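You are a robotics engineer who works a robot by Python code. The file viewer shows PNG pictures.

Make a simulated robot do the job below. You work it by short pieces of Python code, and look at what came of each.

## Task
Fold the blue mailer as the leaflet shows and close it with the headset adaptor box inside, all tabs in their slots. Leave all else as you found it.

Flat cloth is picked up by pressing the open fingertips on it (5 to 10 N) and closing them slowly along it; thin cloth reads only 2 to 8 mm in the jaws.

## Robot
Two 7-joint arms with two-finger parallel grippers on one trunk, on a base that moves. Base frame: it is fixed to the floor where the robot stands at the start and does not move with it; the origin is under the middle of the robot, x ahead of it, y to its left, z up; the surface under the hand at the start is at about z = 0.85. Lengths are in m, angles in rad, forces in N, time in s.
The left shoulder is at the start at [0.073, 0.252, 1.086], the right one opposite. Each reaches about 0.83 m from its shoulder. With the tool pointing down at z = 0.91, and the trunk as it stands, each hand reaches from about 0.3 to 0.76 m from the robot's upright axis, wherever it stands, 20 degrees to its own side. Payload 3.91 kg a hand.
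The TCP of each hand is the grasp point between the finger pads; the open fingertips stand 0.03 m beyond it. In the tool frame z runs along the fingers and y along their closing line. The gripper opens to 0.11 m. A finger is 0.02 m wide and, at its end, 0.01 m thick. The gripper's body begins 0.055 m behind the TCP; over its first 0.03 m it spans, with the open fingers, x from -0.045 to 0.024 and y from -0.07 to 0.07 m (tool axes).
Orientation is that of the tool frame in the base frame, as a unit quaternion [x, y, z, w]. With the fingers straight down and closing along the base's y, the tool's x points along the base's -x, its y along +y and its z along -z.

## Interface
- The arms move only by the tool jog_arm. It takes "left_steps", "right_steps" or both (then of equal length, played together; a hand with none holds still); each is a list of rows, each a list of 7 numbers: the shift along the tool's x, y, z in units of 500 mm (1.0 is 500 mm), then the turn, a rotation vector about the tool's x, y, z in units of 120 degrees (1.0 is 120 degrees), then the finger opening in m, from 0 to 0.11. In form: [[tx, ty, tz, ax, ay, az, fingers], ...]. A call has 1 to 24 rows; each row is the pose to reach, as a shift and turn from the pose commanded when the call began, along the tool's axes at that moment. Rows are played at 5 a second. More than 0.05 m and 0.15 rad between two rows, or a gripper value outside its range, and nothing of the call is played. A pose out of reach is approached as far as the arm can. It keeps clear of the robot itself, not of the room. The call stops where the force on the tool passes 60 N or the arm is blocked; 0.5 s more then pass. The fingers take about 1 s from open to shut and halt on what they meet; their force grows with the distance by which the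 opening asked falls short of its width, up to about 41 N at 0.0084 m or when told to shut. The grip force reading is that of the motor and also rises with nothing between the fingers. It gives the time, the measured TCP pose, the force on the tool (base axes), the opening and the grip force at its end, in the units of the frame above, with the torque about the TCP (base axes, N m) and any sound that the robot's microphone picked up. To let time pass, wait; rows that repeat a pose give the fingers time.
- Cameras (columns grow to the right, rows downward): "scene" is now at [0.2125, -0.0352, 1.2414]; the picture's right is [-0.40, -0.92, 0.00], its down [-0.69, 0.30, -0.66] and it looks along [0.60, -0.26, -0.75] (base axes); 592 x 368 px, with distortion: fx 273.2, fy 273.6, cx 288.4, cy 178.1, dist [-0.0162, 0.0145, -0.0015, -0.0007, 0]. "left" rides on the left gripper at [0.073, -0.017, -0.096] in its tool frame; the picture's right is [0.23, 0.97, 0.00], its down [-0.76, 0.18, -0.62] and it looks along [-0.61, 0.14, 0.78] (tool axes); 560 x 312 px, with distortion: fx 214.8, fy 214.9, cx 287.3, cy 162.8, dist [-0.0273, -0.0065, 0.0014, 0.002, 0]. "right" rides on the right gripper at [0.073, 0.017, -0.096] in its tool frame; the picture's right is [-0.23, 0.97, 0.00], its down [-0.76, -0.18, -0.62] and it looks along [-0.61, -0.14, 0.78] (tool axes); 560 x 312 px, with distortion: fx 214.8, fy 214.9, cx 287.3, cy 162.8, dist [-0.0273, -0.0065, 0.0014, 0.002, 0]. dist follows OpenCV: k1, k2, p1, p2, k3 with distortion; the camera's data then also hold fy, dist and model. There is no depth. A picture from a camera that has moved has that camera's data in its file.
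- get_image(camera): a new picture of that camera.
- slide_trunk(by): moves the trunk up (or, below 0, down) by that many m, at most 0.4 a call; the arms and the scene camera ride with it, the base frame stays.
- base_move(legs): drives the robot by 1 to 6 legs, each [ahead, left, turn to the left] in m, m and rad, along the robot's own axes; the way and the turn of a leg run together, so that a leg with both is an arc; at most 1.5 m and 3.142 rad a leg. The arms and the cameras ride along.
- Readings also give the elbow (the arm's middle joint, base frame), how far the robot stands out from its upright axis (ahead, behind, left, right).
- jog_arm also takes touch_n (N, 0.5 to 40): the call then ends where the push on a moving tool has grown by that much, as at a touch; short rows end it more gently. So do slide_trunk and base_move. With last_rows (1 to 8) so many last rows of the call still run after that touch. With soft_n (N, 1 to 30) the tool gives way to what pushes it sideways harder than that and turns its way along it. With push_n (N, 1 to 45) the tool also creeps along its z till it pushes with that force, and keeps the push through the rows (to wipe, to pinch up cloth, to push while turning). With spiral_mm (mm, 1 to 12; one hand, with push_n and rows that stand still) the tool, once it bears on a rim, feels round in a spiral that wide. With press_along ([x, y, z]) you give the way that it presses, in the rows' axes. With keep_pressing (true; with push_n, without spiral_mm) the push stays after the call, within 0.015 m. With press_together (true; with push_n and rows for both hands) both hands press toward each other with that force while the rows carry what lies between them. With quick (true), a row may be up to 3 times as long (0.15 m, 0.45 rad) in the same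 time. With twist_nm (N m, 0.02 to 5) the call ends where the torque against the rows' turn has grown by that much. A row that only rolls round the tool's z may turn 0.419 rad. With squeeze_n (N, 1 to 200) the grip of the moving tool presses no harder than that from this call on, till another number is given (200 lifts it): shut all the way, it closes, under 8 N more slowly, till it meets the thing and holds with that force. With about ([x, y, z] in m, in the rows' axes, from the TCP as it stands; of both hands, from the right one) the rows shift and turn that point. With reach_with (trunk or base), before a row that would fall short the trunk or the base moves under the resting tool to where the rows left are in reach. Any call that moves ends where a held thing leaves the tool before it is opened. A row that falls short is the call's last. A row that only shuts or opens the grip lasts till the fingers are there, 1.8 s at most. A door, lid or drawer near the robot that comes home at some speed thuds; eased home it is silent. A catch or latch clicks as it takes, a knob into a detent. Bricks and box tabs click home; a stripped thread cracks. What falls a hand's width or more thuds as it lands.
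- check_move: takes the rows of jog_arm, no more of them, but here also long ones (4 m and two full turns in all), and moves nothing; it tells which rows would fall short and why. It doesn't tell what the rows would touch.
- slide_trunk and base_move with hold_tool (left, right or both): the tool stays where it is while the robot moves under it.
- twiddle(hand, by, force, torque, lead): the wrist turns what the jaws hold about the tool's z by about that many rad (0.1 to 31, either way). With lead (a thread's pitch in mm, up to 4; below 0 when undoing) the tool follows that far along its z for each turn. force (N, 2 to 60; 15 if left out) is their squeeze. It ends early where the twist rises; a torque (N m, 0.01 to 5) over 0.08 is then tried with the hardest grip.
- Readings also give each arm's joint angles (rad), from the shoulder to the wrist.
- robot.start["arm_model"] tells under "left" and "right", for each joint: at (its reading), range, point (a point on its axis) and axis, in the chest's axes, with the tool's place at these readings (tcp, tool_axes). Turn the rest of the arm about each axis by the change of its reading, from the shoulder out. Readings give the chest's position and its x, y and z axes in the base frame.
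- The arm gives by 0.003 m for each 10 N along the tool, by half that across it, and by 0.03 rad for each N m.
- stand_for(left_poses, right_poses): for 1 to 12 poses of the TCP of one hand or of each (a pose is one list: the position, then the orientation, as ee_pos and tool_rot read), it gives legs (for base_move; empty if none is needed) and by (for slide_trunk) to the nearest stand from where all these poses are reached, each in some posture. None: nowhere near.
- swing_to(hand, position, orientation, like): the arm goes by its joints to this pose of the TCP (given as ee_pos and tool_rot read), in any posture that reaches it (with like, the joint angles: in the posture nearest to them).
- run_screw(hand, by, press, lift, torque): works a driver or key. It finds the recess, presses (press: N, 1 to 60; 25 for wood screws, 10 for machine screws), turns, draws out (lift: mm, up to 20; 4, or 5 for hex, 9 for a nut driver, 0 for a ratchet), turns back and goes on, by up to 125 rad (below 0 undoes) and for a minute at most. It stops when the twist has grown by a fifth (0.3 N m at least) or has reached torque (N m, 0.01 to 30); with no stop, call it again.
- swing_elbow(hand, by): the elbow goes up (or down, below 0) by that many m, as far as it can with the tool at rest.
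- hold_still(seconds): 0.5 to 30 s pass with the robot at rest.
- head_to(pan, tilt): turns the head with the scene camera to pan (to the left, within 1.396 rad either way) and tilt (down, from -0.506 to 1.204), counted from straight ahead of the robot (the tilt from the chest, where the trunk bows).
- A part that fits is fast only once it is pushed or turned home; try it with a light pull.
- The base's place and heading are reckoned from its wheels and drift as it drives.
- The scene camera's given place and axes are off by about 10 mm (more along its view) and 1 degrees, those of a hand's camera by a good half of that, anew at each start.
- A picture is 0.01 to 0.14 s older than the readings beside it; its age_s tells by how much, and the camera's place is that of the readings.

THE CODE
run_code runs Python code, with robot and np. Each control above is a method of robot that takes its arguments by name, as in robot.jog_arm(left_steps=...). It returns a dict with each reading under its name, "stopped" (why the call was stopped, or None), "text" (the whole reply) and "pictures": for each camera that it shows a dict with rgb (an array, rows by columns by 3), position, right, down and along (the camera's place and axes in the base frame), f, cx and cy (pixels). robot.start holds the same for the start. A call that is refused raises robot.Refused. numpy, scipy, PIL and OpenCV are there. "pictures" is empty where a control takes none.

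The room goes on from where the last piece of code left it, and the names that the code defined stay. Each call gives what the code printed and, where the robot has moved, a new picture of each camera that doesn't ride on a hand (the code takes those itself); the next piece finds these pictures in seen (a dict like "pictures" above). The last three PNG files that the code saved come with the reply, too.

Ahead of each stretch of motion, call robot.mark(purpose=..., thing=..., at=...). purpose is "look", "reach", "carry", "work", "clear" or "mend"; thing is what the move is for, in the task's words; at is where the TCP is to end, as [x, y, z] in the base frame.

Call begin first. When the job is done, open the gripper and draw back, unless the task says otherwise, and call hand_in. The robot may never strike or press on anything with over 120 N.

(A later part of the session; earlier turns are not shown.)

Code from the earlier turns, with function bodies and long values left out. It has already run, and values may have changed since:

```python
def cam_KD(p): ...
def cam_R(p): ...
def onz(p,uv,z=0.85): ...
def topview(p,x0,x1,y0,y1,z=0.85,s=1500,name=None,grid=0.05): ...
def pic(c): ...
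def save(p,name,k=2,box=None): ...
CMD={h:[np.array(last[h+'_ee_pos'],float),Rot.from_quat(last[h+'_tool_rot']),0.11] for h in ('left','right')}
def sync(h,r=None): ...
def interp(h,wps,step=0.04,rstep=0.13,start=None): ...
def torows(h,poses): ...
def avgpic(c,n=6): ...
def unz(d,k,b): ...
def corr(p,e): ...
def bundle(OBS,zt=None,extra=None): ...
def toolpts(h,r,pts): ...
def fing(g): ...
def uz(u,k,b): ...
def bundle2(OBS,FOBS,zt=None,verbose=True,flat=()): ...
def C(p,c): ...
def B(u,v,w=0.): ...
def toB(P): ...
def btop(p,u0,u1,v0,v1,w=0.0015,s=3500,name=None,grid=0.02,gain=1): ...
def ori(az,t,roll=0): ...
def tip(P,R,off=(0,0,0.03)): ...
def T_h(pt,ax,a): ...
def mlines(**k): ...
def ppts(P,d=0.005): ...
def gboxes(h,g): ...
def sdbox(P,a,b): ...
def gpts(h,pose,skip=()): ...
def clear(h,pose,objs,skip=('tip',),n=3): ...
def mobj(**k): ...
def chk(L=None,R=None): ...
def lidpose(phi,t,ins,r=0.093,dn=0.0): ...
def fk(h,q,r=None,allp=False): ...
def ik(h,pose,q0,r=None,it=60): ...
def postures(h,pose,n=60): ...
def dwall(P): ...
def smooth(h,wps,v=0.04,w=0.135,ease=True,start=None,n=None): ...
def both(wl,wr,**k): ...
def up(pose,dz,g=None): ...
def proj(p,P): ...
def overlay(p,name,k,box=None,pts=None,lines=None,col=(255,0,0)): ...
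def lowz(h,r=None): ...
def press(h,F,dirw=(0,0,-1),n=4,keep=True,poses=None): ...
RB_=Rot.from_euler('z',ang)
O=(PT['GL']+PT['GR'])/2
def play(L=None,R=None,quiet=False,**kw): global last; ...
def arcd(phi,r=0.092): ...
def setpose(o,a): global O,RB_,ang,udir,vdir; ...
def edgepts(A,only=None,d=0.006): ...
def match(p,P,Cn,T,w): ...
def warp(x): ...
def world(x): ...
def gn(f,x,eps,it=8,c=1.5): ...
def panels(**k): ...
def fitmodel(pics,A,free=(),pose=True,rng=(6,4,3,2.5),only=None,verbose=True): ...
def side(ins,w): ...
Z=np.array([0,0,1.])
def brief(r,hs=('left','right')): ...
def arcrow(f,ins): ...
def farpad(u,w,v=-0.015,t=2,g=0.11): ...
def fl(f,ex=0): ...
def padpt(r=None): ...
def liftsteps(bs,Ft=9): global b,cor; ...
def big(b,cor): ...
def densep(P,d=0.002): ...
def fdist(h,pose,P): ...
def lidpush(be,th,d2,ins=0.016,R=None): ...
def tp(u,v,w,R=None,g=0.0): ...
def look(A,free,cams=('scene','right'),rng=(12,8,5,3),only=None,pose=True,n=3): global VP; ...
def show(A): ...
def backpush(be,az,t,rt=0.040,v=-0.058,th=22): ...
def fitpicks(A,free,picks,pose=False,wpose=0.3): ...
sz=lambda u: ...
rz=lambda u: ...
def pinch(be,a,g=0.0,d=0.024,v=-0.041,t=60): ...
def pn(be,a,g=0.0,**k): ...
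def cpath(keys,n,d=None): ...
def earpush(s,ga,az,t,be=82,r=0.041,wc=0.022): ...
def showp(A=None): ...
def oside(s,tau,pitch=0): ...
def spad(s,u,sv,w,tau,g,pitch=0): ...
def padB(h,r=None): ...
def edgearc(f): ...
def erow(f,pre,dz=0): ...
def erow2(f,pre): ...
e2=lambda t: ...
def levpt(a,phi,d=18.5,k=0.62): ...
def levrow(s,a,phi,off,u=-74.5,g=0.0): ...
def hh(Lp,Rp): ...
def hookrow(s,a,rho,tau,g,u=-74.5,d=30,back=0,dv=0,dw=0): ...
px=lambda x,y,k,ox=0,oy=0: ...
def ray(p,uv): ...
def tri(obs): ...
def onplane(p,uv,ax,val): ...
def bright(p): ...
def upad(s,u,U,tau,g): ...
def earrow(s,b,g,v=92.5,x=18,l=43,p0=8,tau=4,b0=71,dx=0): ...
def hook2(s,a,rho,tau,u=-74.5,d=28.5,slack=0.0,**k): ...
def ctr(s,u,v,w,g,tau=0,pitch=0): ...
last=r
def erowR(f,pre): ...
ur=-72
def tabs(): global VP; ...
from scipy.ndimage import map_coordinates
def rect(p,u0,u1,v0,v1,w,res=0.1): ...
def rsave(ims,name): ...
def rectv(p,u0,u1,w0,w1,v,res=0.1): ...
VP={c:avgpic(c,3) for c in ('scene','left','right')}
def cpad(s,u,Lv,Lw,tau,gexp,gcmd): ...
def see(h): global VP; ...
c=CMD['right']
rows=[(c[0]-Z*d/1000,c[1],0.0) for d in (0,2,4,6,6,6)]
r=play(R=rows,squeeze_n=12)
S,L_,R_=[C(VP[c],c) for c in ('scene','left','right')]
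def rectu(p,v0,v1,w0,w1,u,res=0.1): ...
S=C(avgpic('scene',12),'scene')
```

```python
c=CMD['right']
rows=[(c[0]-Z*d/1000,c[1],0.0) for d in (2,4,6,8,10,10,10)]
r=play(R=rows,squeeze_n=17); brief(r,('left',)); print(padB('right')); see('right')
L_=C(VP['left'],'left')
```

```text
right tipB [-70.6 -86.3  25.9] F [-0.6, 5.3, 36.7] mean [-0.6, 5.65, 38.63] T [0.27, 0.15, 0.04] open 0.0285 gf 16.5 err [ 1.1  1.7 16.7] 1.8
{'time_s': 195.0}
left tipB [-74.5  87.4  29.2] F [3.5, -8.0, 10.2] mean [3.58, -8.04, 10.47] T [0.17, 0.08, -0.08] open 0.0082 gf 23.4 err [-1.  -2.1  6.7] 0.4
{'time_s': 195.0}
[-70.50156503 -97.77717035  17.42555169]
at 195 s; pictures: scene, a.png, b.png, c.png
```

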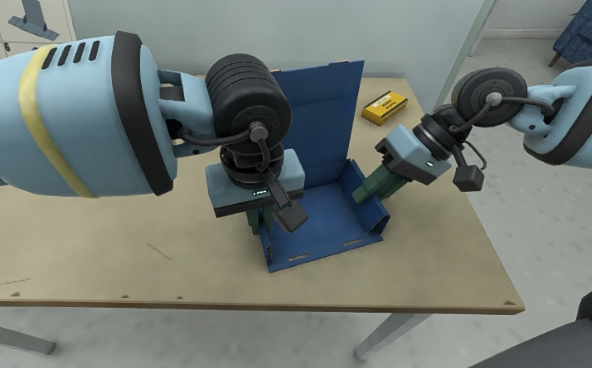

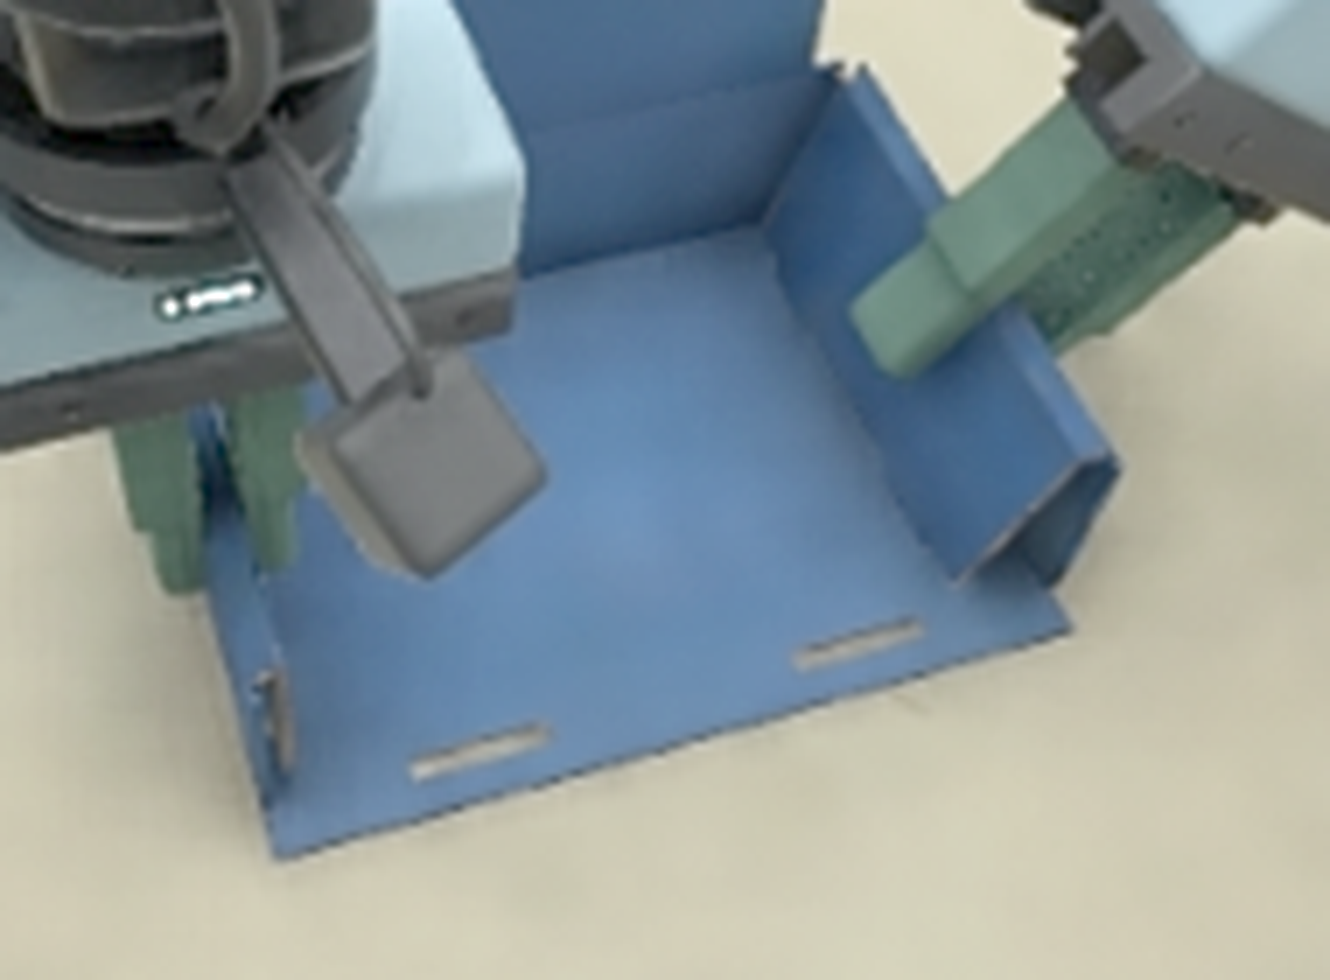

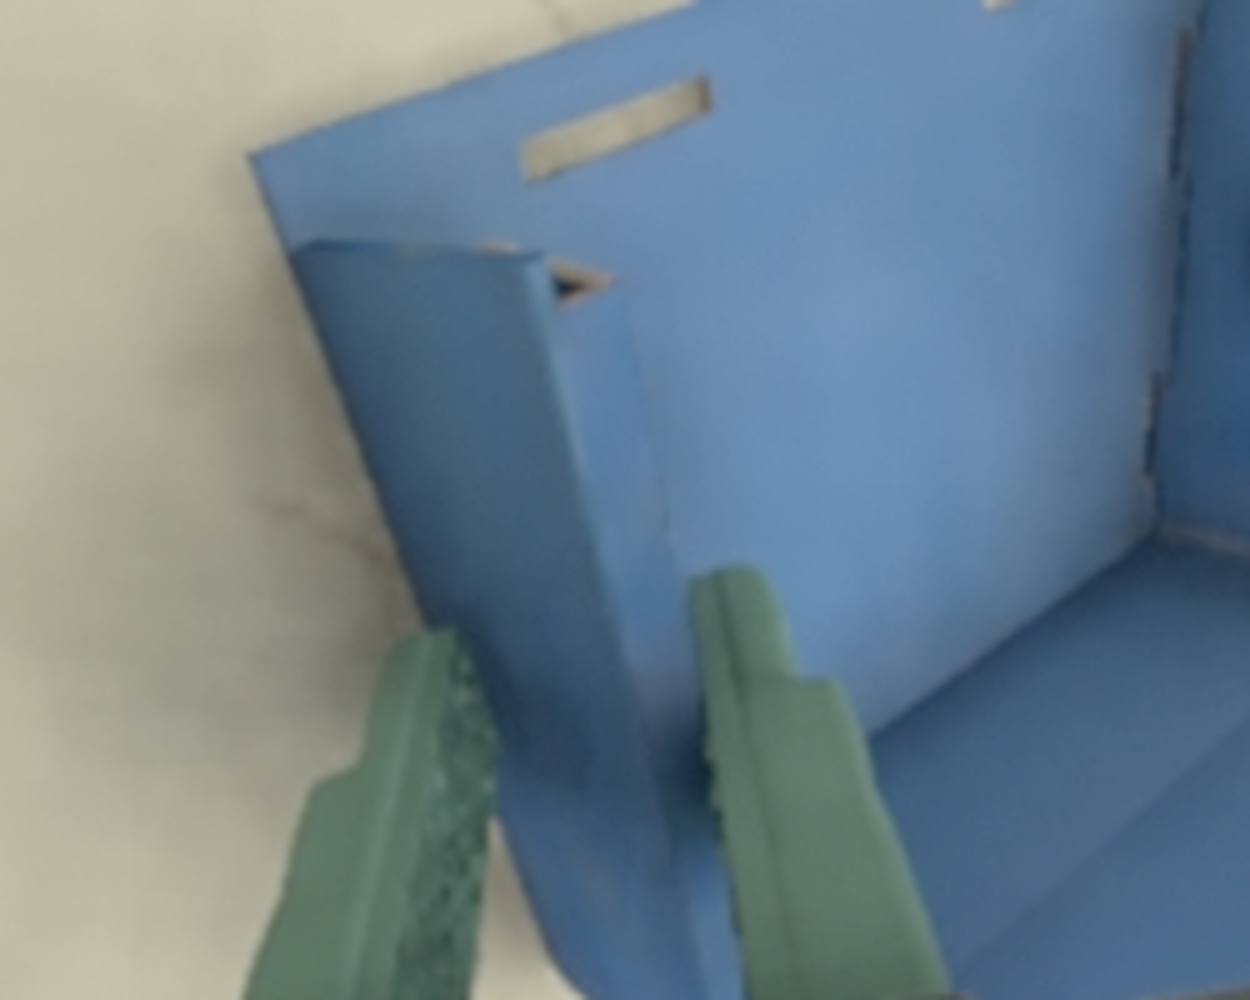

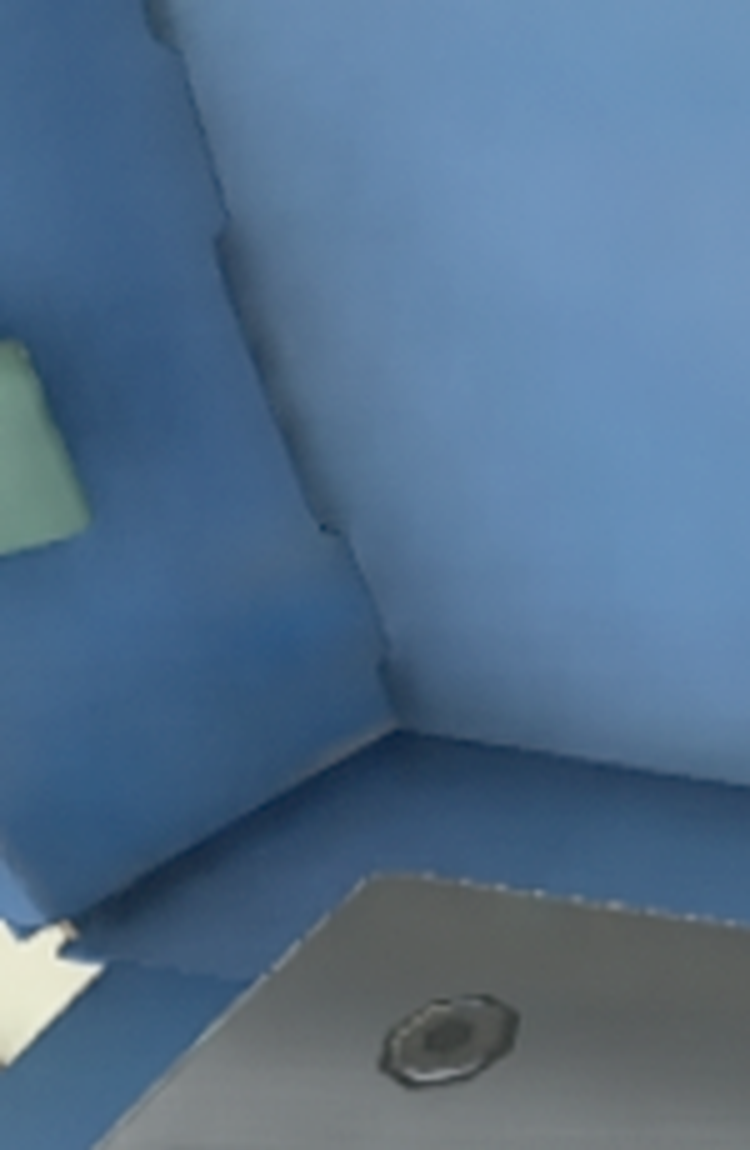

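```python
def sounds(r): print([l for l in r['text'].split('\n') if not l.startswith(('left','right','chest','head','stands','robot','trunk'))])
c=CMD['right']
rows=[(c[0]+Z*0.008,c[1],0.0),cpad(-1,ur,97,16,34,31,31)]
rows+=[cpad(-1,ur,v,w,t,gg,gg) for v,w,t,gg in ((97,16,27,28),(96.5,15.5,20,24.5),(96.5,15,13,20.5),(96.3,14,7,16.5),(96,13,2,12.5))]
rows+=[cpad(-1,ur,95.7,12,0,9,6)]*5
robot.mark(purpose='work',thing='blue mailer: right inner wall tabs',at=rows[-1][0].tolist())
r=play(R=rows); brief(r,('left',)); print(padB('right')); sounds(r)
tabs()
Ln=C(VP['left'],'left'); Rn=C(VP['right'],'right')
rsave([rectv(Ln,-115,10,-10,62,-85.3,0.1),rect(Rn,-145,-20,-115,-65,2.1,0.1)],'a.png')
```

```text
right tipB [-71.7 -91.8  10.6] F [-1.4, -2.5, 0.3] mean [-0.06, -0.65, 0.17] T [-0.19, -0.03, 0.12] open 0.0087 gf 18.8 err [ 0.3 -0.7 -1.4] 0.3
{'time_s': 197.5}
left tipB [-74.5  88.9  29.3] F [-0.4, -0.7, 12.9] mean [-0.48, -1.65, 12.27] T [0.05, 0.02, -0.07] open 0.0083 gf 23.2 err [-1.  -0.7  6.8] 0.6
{'time_s': 197.5}
[-71.70078123 -96.14904085  10.59136346]
['time_s: 197.5']
at 198 s; pictures: scene, b.png, a.png
```

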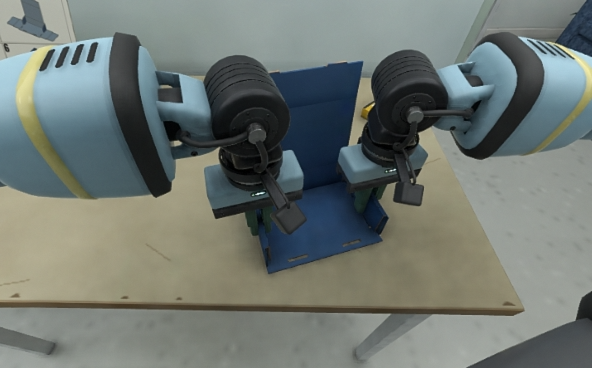

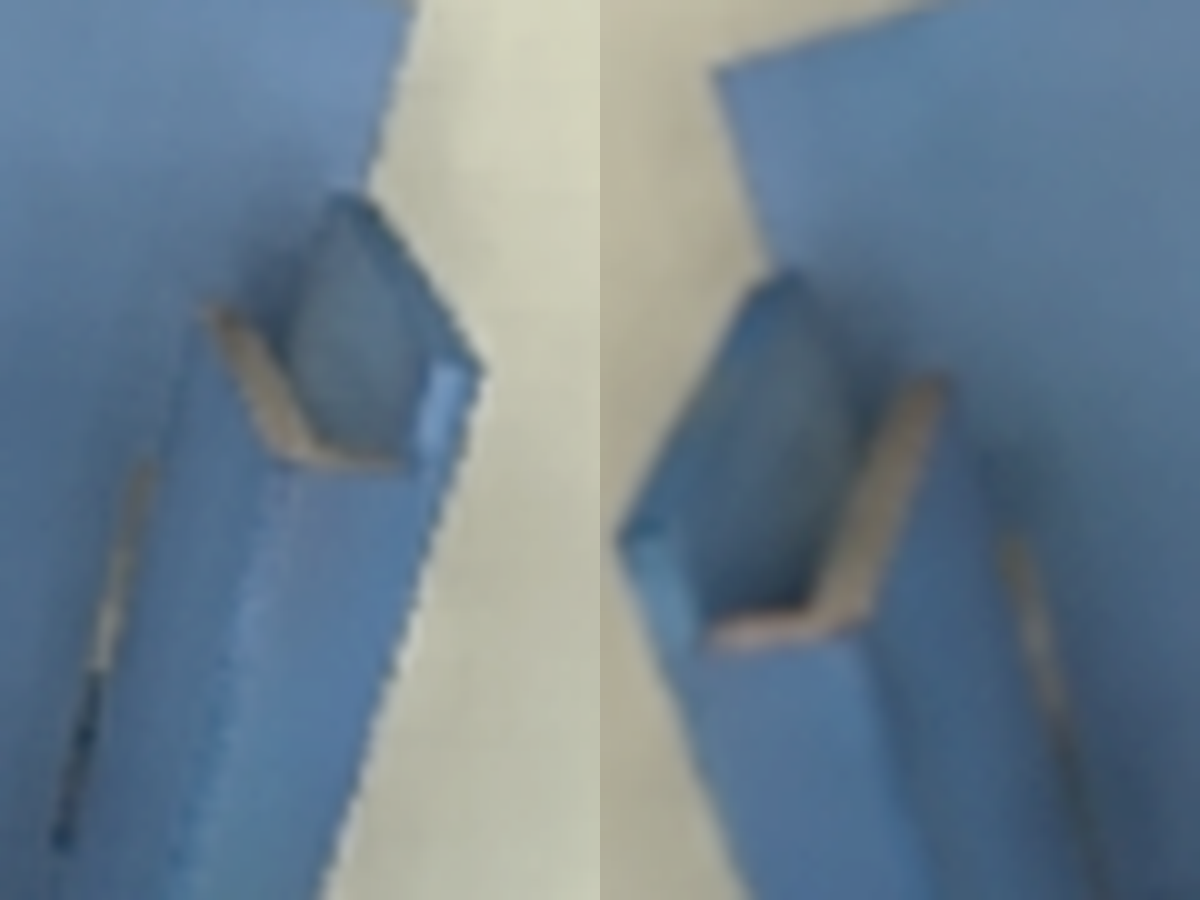

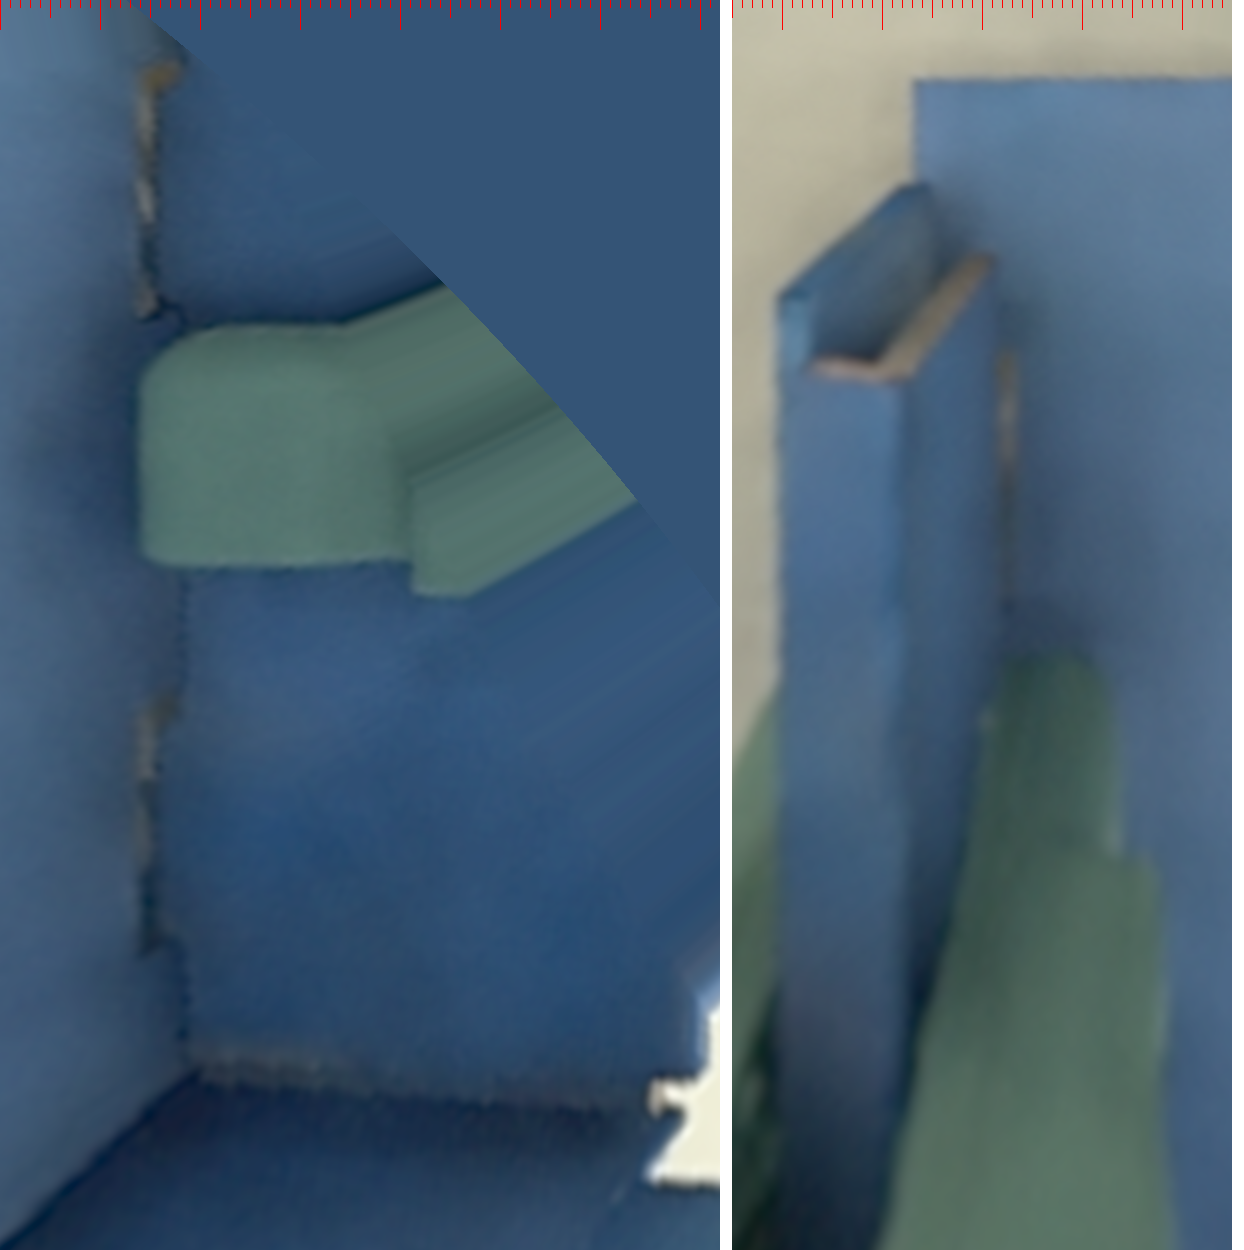

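```python
c=CMD['right']
rows=[(c[0]-Z*d/1000,c[1],0.0) for d in (2,4,6,8,10,11,11,11)]
r=play(R=rows,squeeze_n=13); brief(r,('left',)); print(padB('right')); sounds(r)
tabs()
Ln=C(VP['left'],'left'); Rn=C(VP['right'],'right')
rsave([rectv(Ln,-115,10,-10,62,-85.3,0.1),rect(Rn,-145,-20,-115,-65,2.1,0.1)],'a.png')
```

```text
right tipB [-71.6 -91.7  10.1] F [-4.3, -1.4, 21.5] mean [-3.9, -1.4, 21.87] T [-0.22, 0.1, 0.07] open 0.0087 gf 18.3 err [ 0.4 -0.7  9.1] 0.3
{'time_s': 199.2}
left tipB [-74.5  88.8  29.3] F [3.4, -3.6, 12.5] mean [2.44, -3.39, 12.1] T [0.13, 0.13, -0.05] open 0.0082 gf 23.2 err [-1.  -0.8  6.8] 0.6
{'time_s': 199.2}
[-71.59320108 -96.08550976  10.08284626]
['time_s: 199.2']
at 199 s; pictures: scene, b.png, a.png
```

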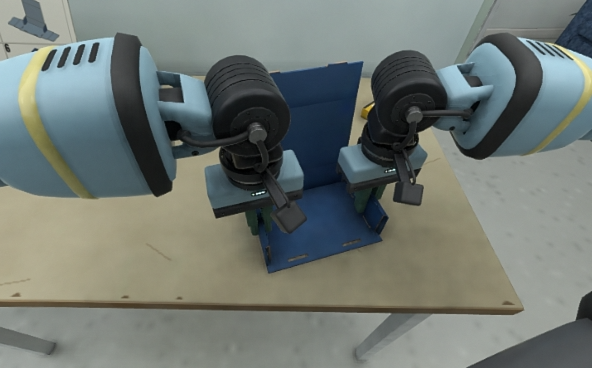

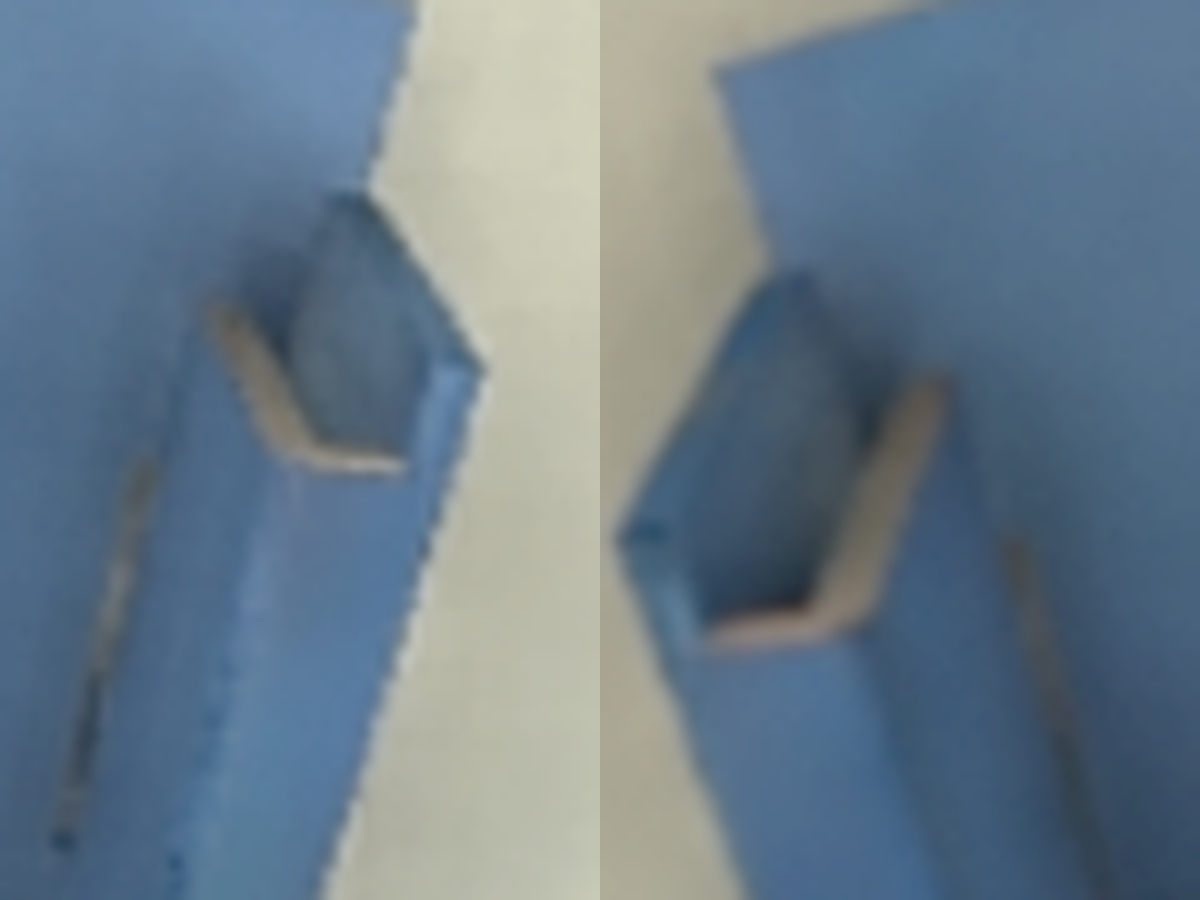

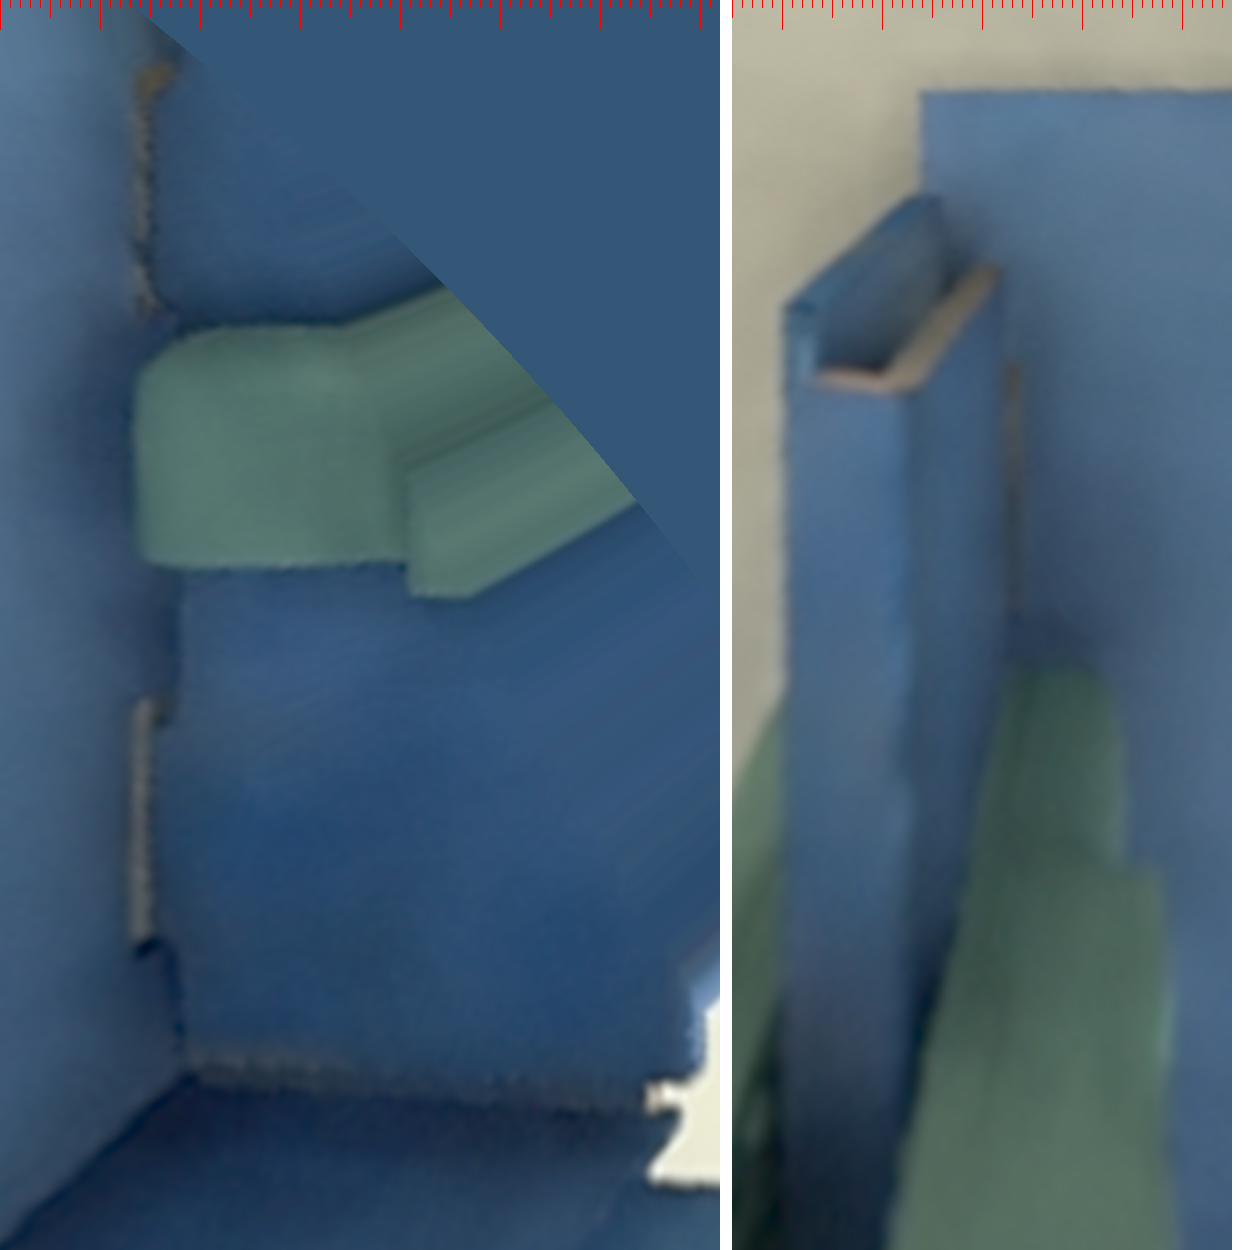

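```python
c=CMD['right']
rows=[(c[0]-Z*d/1000,c[1],0.0) for d in (2,4,6,7.5,7.5,7.5)]
r=play(R=rows); brief(r,('left',)); print(padB('right')); sounds(r)
tabs()
Ln=C(VP['left'],'left'); Rn=C(VP['right'],'right')
rsave([rectv(Ln,-115,10,-10,62,-85.3,0.1),rect(Rn,-145,-20,-115,-65,2.1,0.1)],'a.png')
```

```text
right tipB [-72.1 -92.5   4.7] F [-2.6, -2.2, 27.5] mean [-2.06, -2.71, 27.72] T [-0.12, 0.01, 0.02] open 0.0092 gf 20.7 err [-0.3 -1.4 11.2] 0.3
{'time_s': 200.6, 'heard': 'click, click'}
left tipB [-74.5  88.9  29.3] F [3.5, -3.9, 11.1] mean [2.06, -3.56, 11.92] T [0.11, 0.28, -0.12] open 0.0082 gf 23.3 err [-1.  -0.7  6.8] 0.5
{'time_s': 200.6, 'heard': 'click, click'}
[-72.13941526 -97.05785087   4.68175486]
['time_s: 200.6', 'heard: click, click']
at 201 s; pictures: scene, b.png, a.png
```

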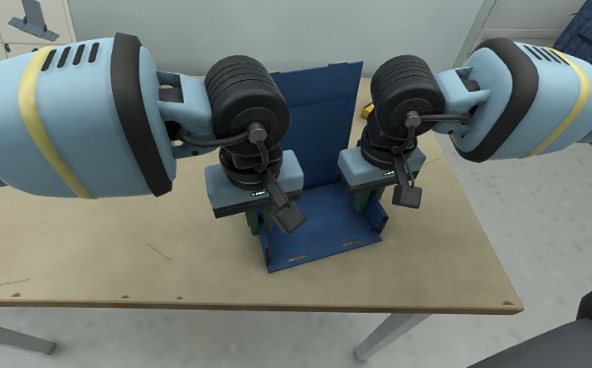

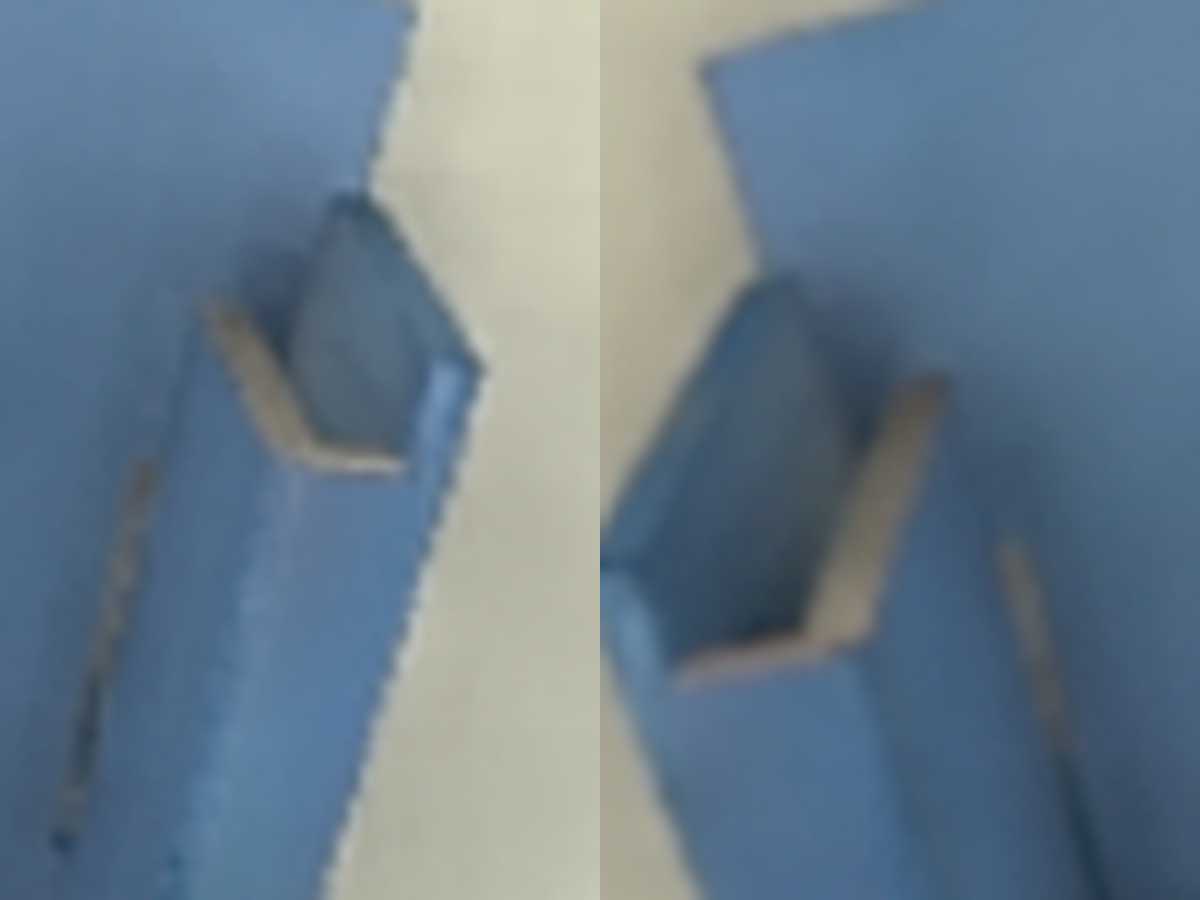

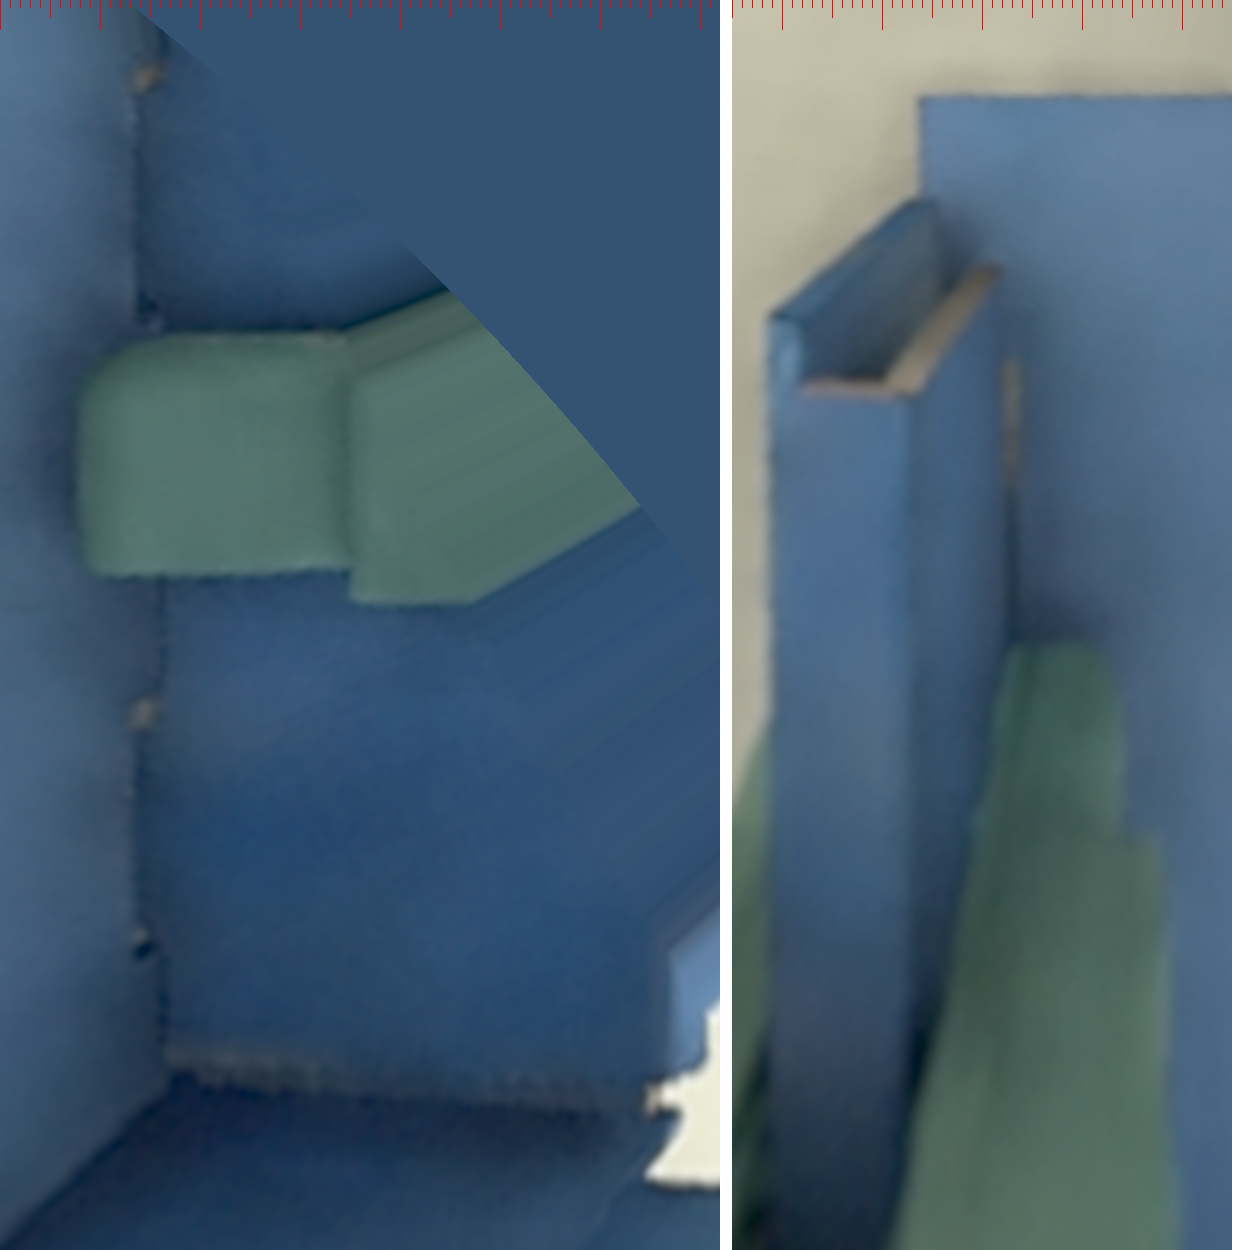

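```python
c=CMD['left']; cr=CMD['right']
Lr=[(c[0]-Z*d/1000,c[1],0.0) for d in (3,6,9,12,15,17,19,21,21,21)]
Rr_=[(cr[0]+Z*d/1000,cr[1],0.0) for d in (3,6)]
robot.mark(purpose='work',thing='blue mailer: left inner wall tabs',at=(np.array(last['left_ee_pos'])-Z*0.007).tolist())
r=play(L=Lr,R=Rr_,squeeze_n=29); print(padB('left')); sounds(r)
tabs()
Ln=C(VP['left'],'left'); Rn=C(VP['right'],'right')
rsave([rectv(Rn,-115,10,-10,62,85.3,0.1),rect(Ln,-145,-20,65,115,2.1,0.1)],'a.png')
```

```text
left tipB [-74.4  88.5  19.6] F [-1.1, 0.5, 35.1] mean [-1.3, -0.45, 36.01] T [0.1, 0.01, -0.05] open 0.0085 gf 26.2 err [-1.1 -0.9 18.1] 0.6
right tipB [-72.2 -92.6   4.5] F [3.5, 1.8, 11.7] mean [3.35, 0.77, 11.12] T [-0.14, -0.17, -0.02] open 0.0088 gf 26.1 err [-0.4 -1.5  5. ] 0.3
{'time_s': 202.7}
[-74.35767767  92.7058527   19.60153753]
['time_s: 202.7']
at 203 s; pictures: scene, b.png, a.png
```

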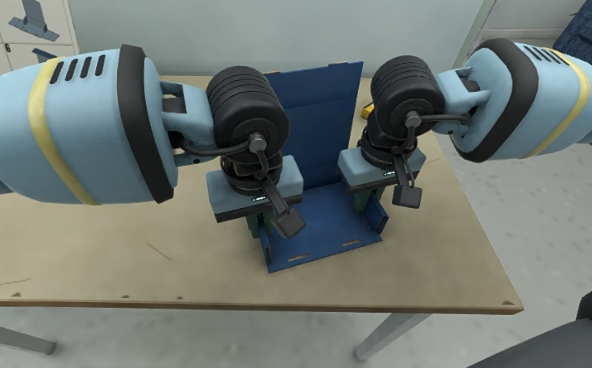

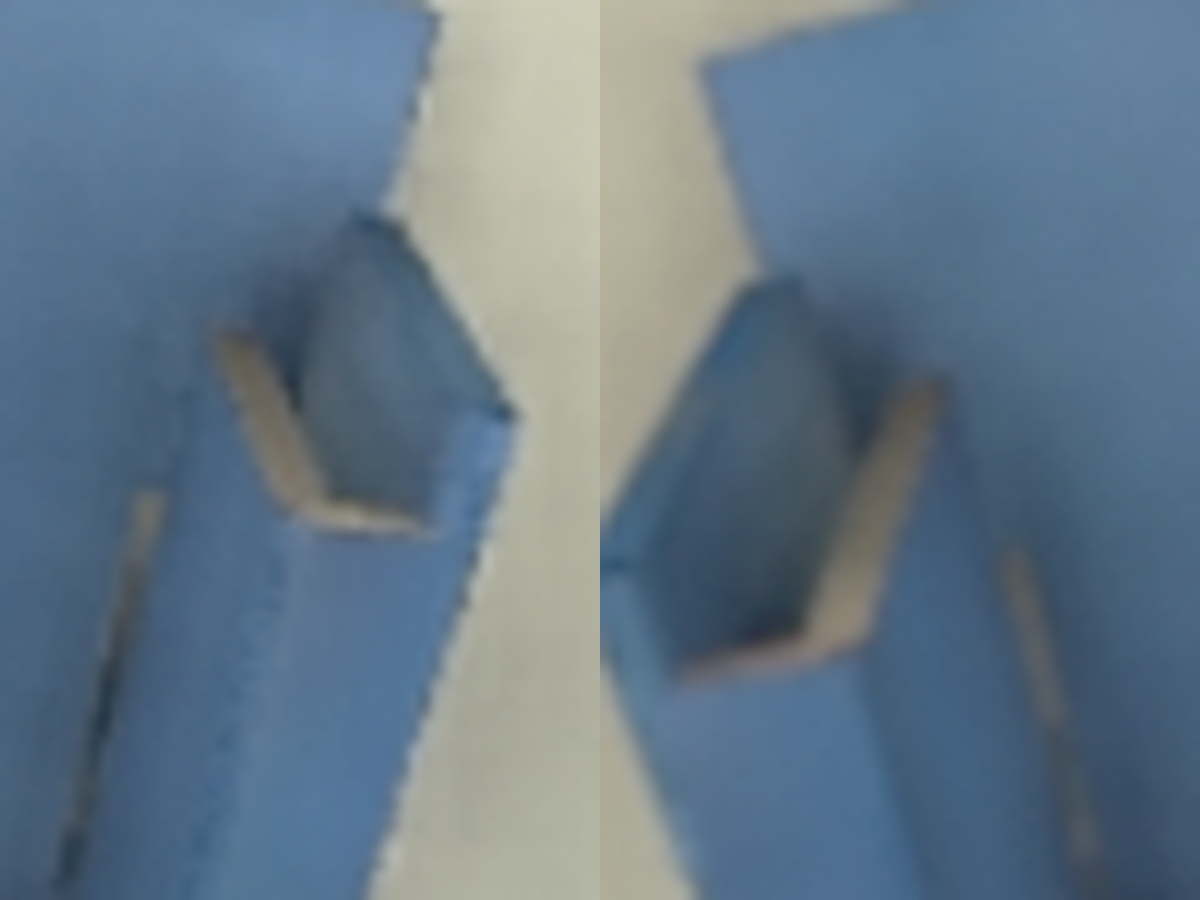

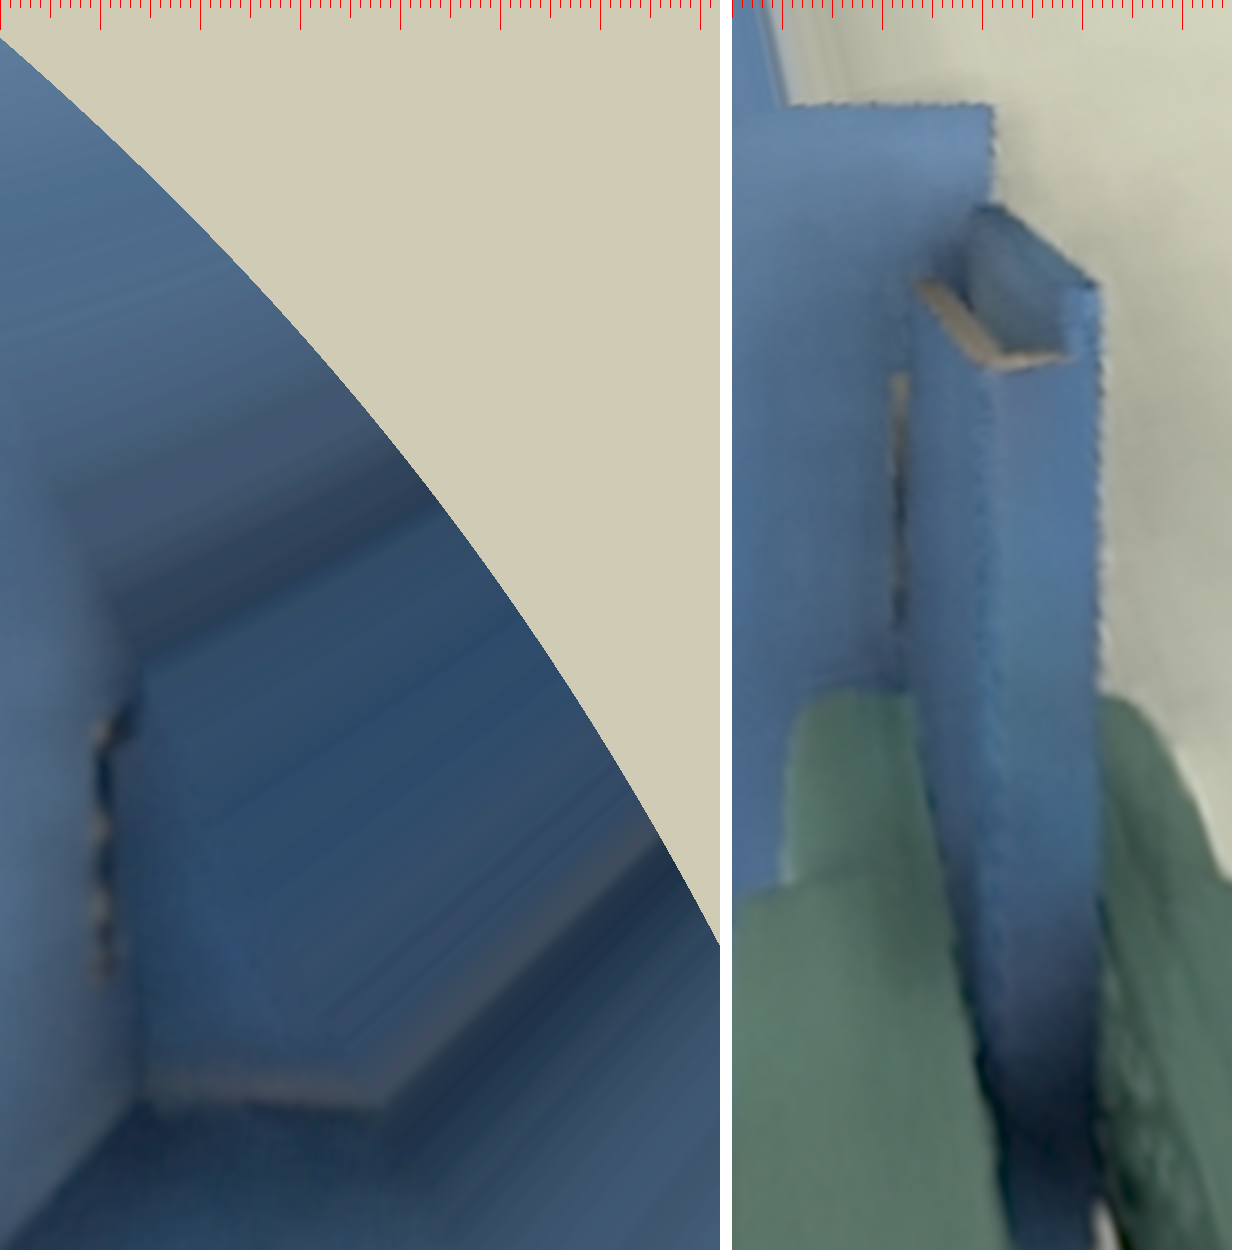

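```python
c=CMD['left']
Lr=[(c[0]-Z*d/1000,c[1],0.0) for d in (0,2,4,6,8,10,12,12,12)]
r=play(L=Lr,squeeze_n=39); print(padB('left')); sounds(r)
tabs()
Ln=C(VP['left'],'left'); Rn=C(VP['right'],'right')
rsave([rectv(Rn,-115,10,-10,62,85.3,0.1),rect(Ln,-145,-20,65,115,2.1,0.1)],'a.png')
```

```text
left tipB [-73.8  87.4  15.1] F [-3.0, 5.2, 52.9] mean [-2.38, 5.04, 54.05] T [0.23, -0.06, -0.1] open 0.0083 gf 40.4 err [-0.7 -2.  25.6] 0.8
{'time_s': 204.6}
[-73.85529152  91.52132947  15.10381046]
['time_s: 204.6']
at 205 s; pictures: scene, b.png, a.png
```

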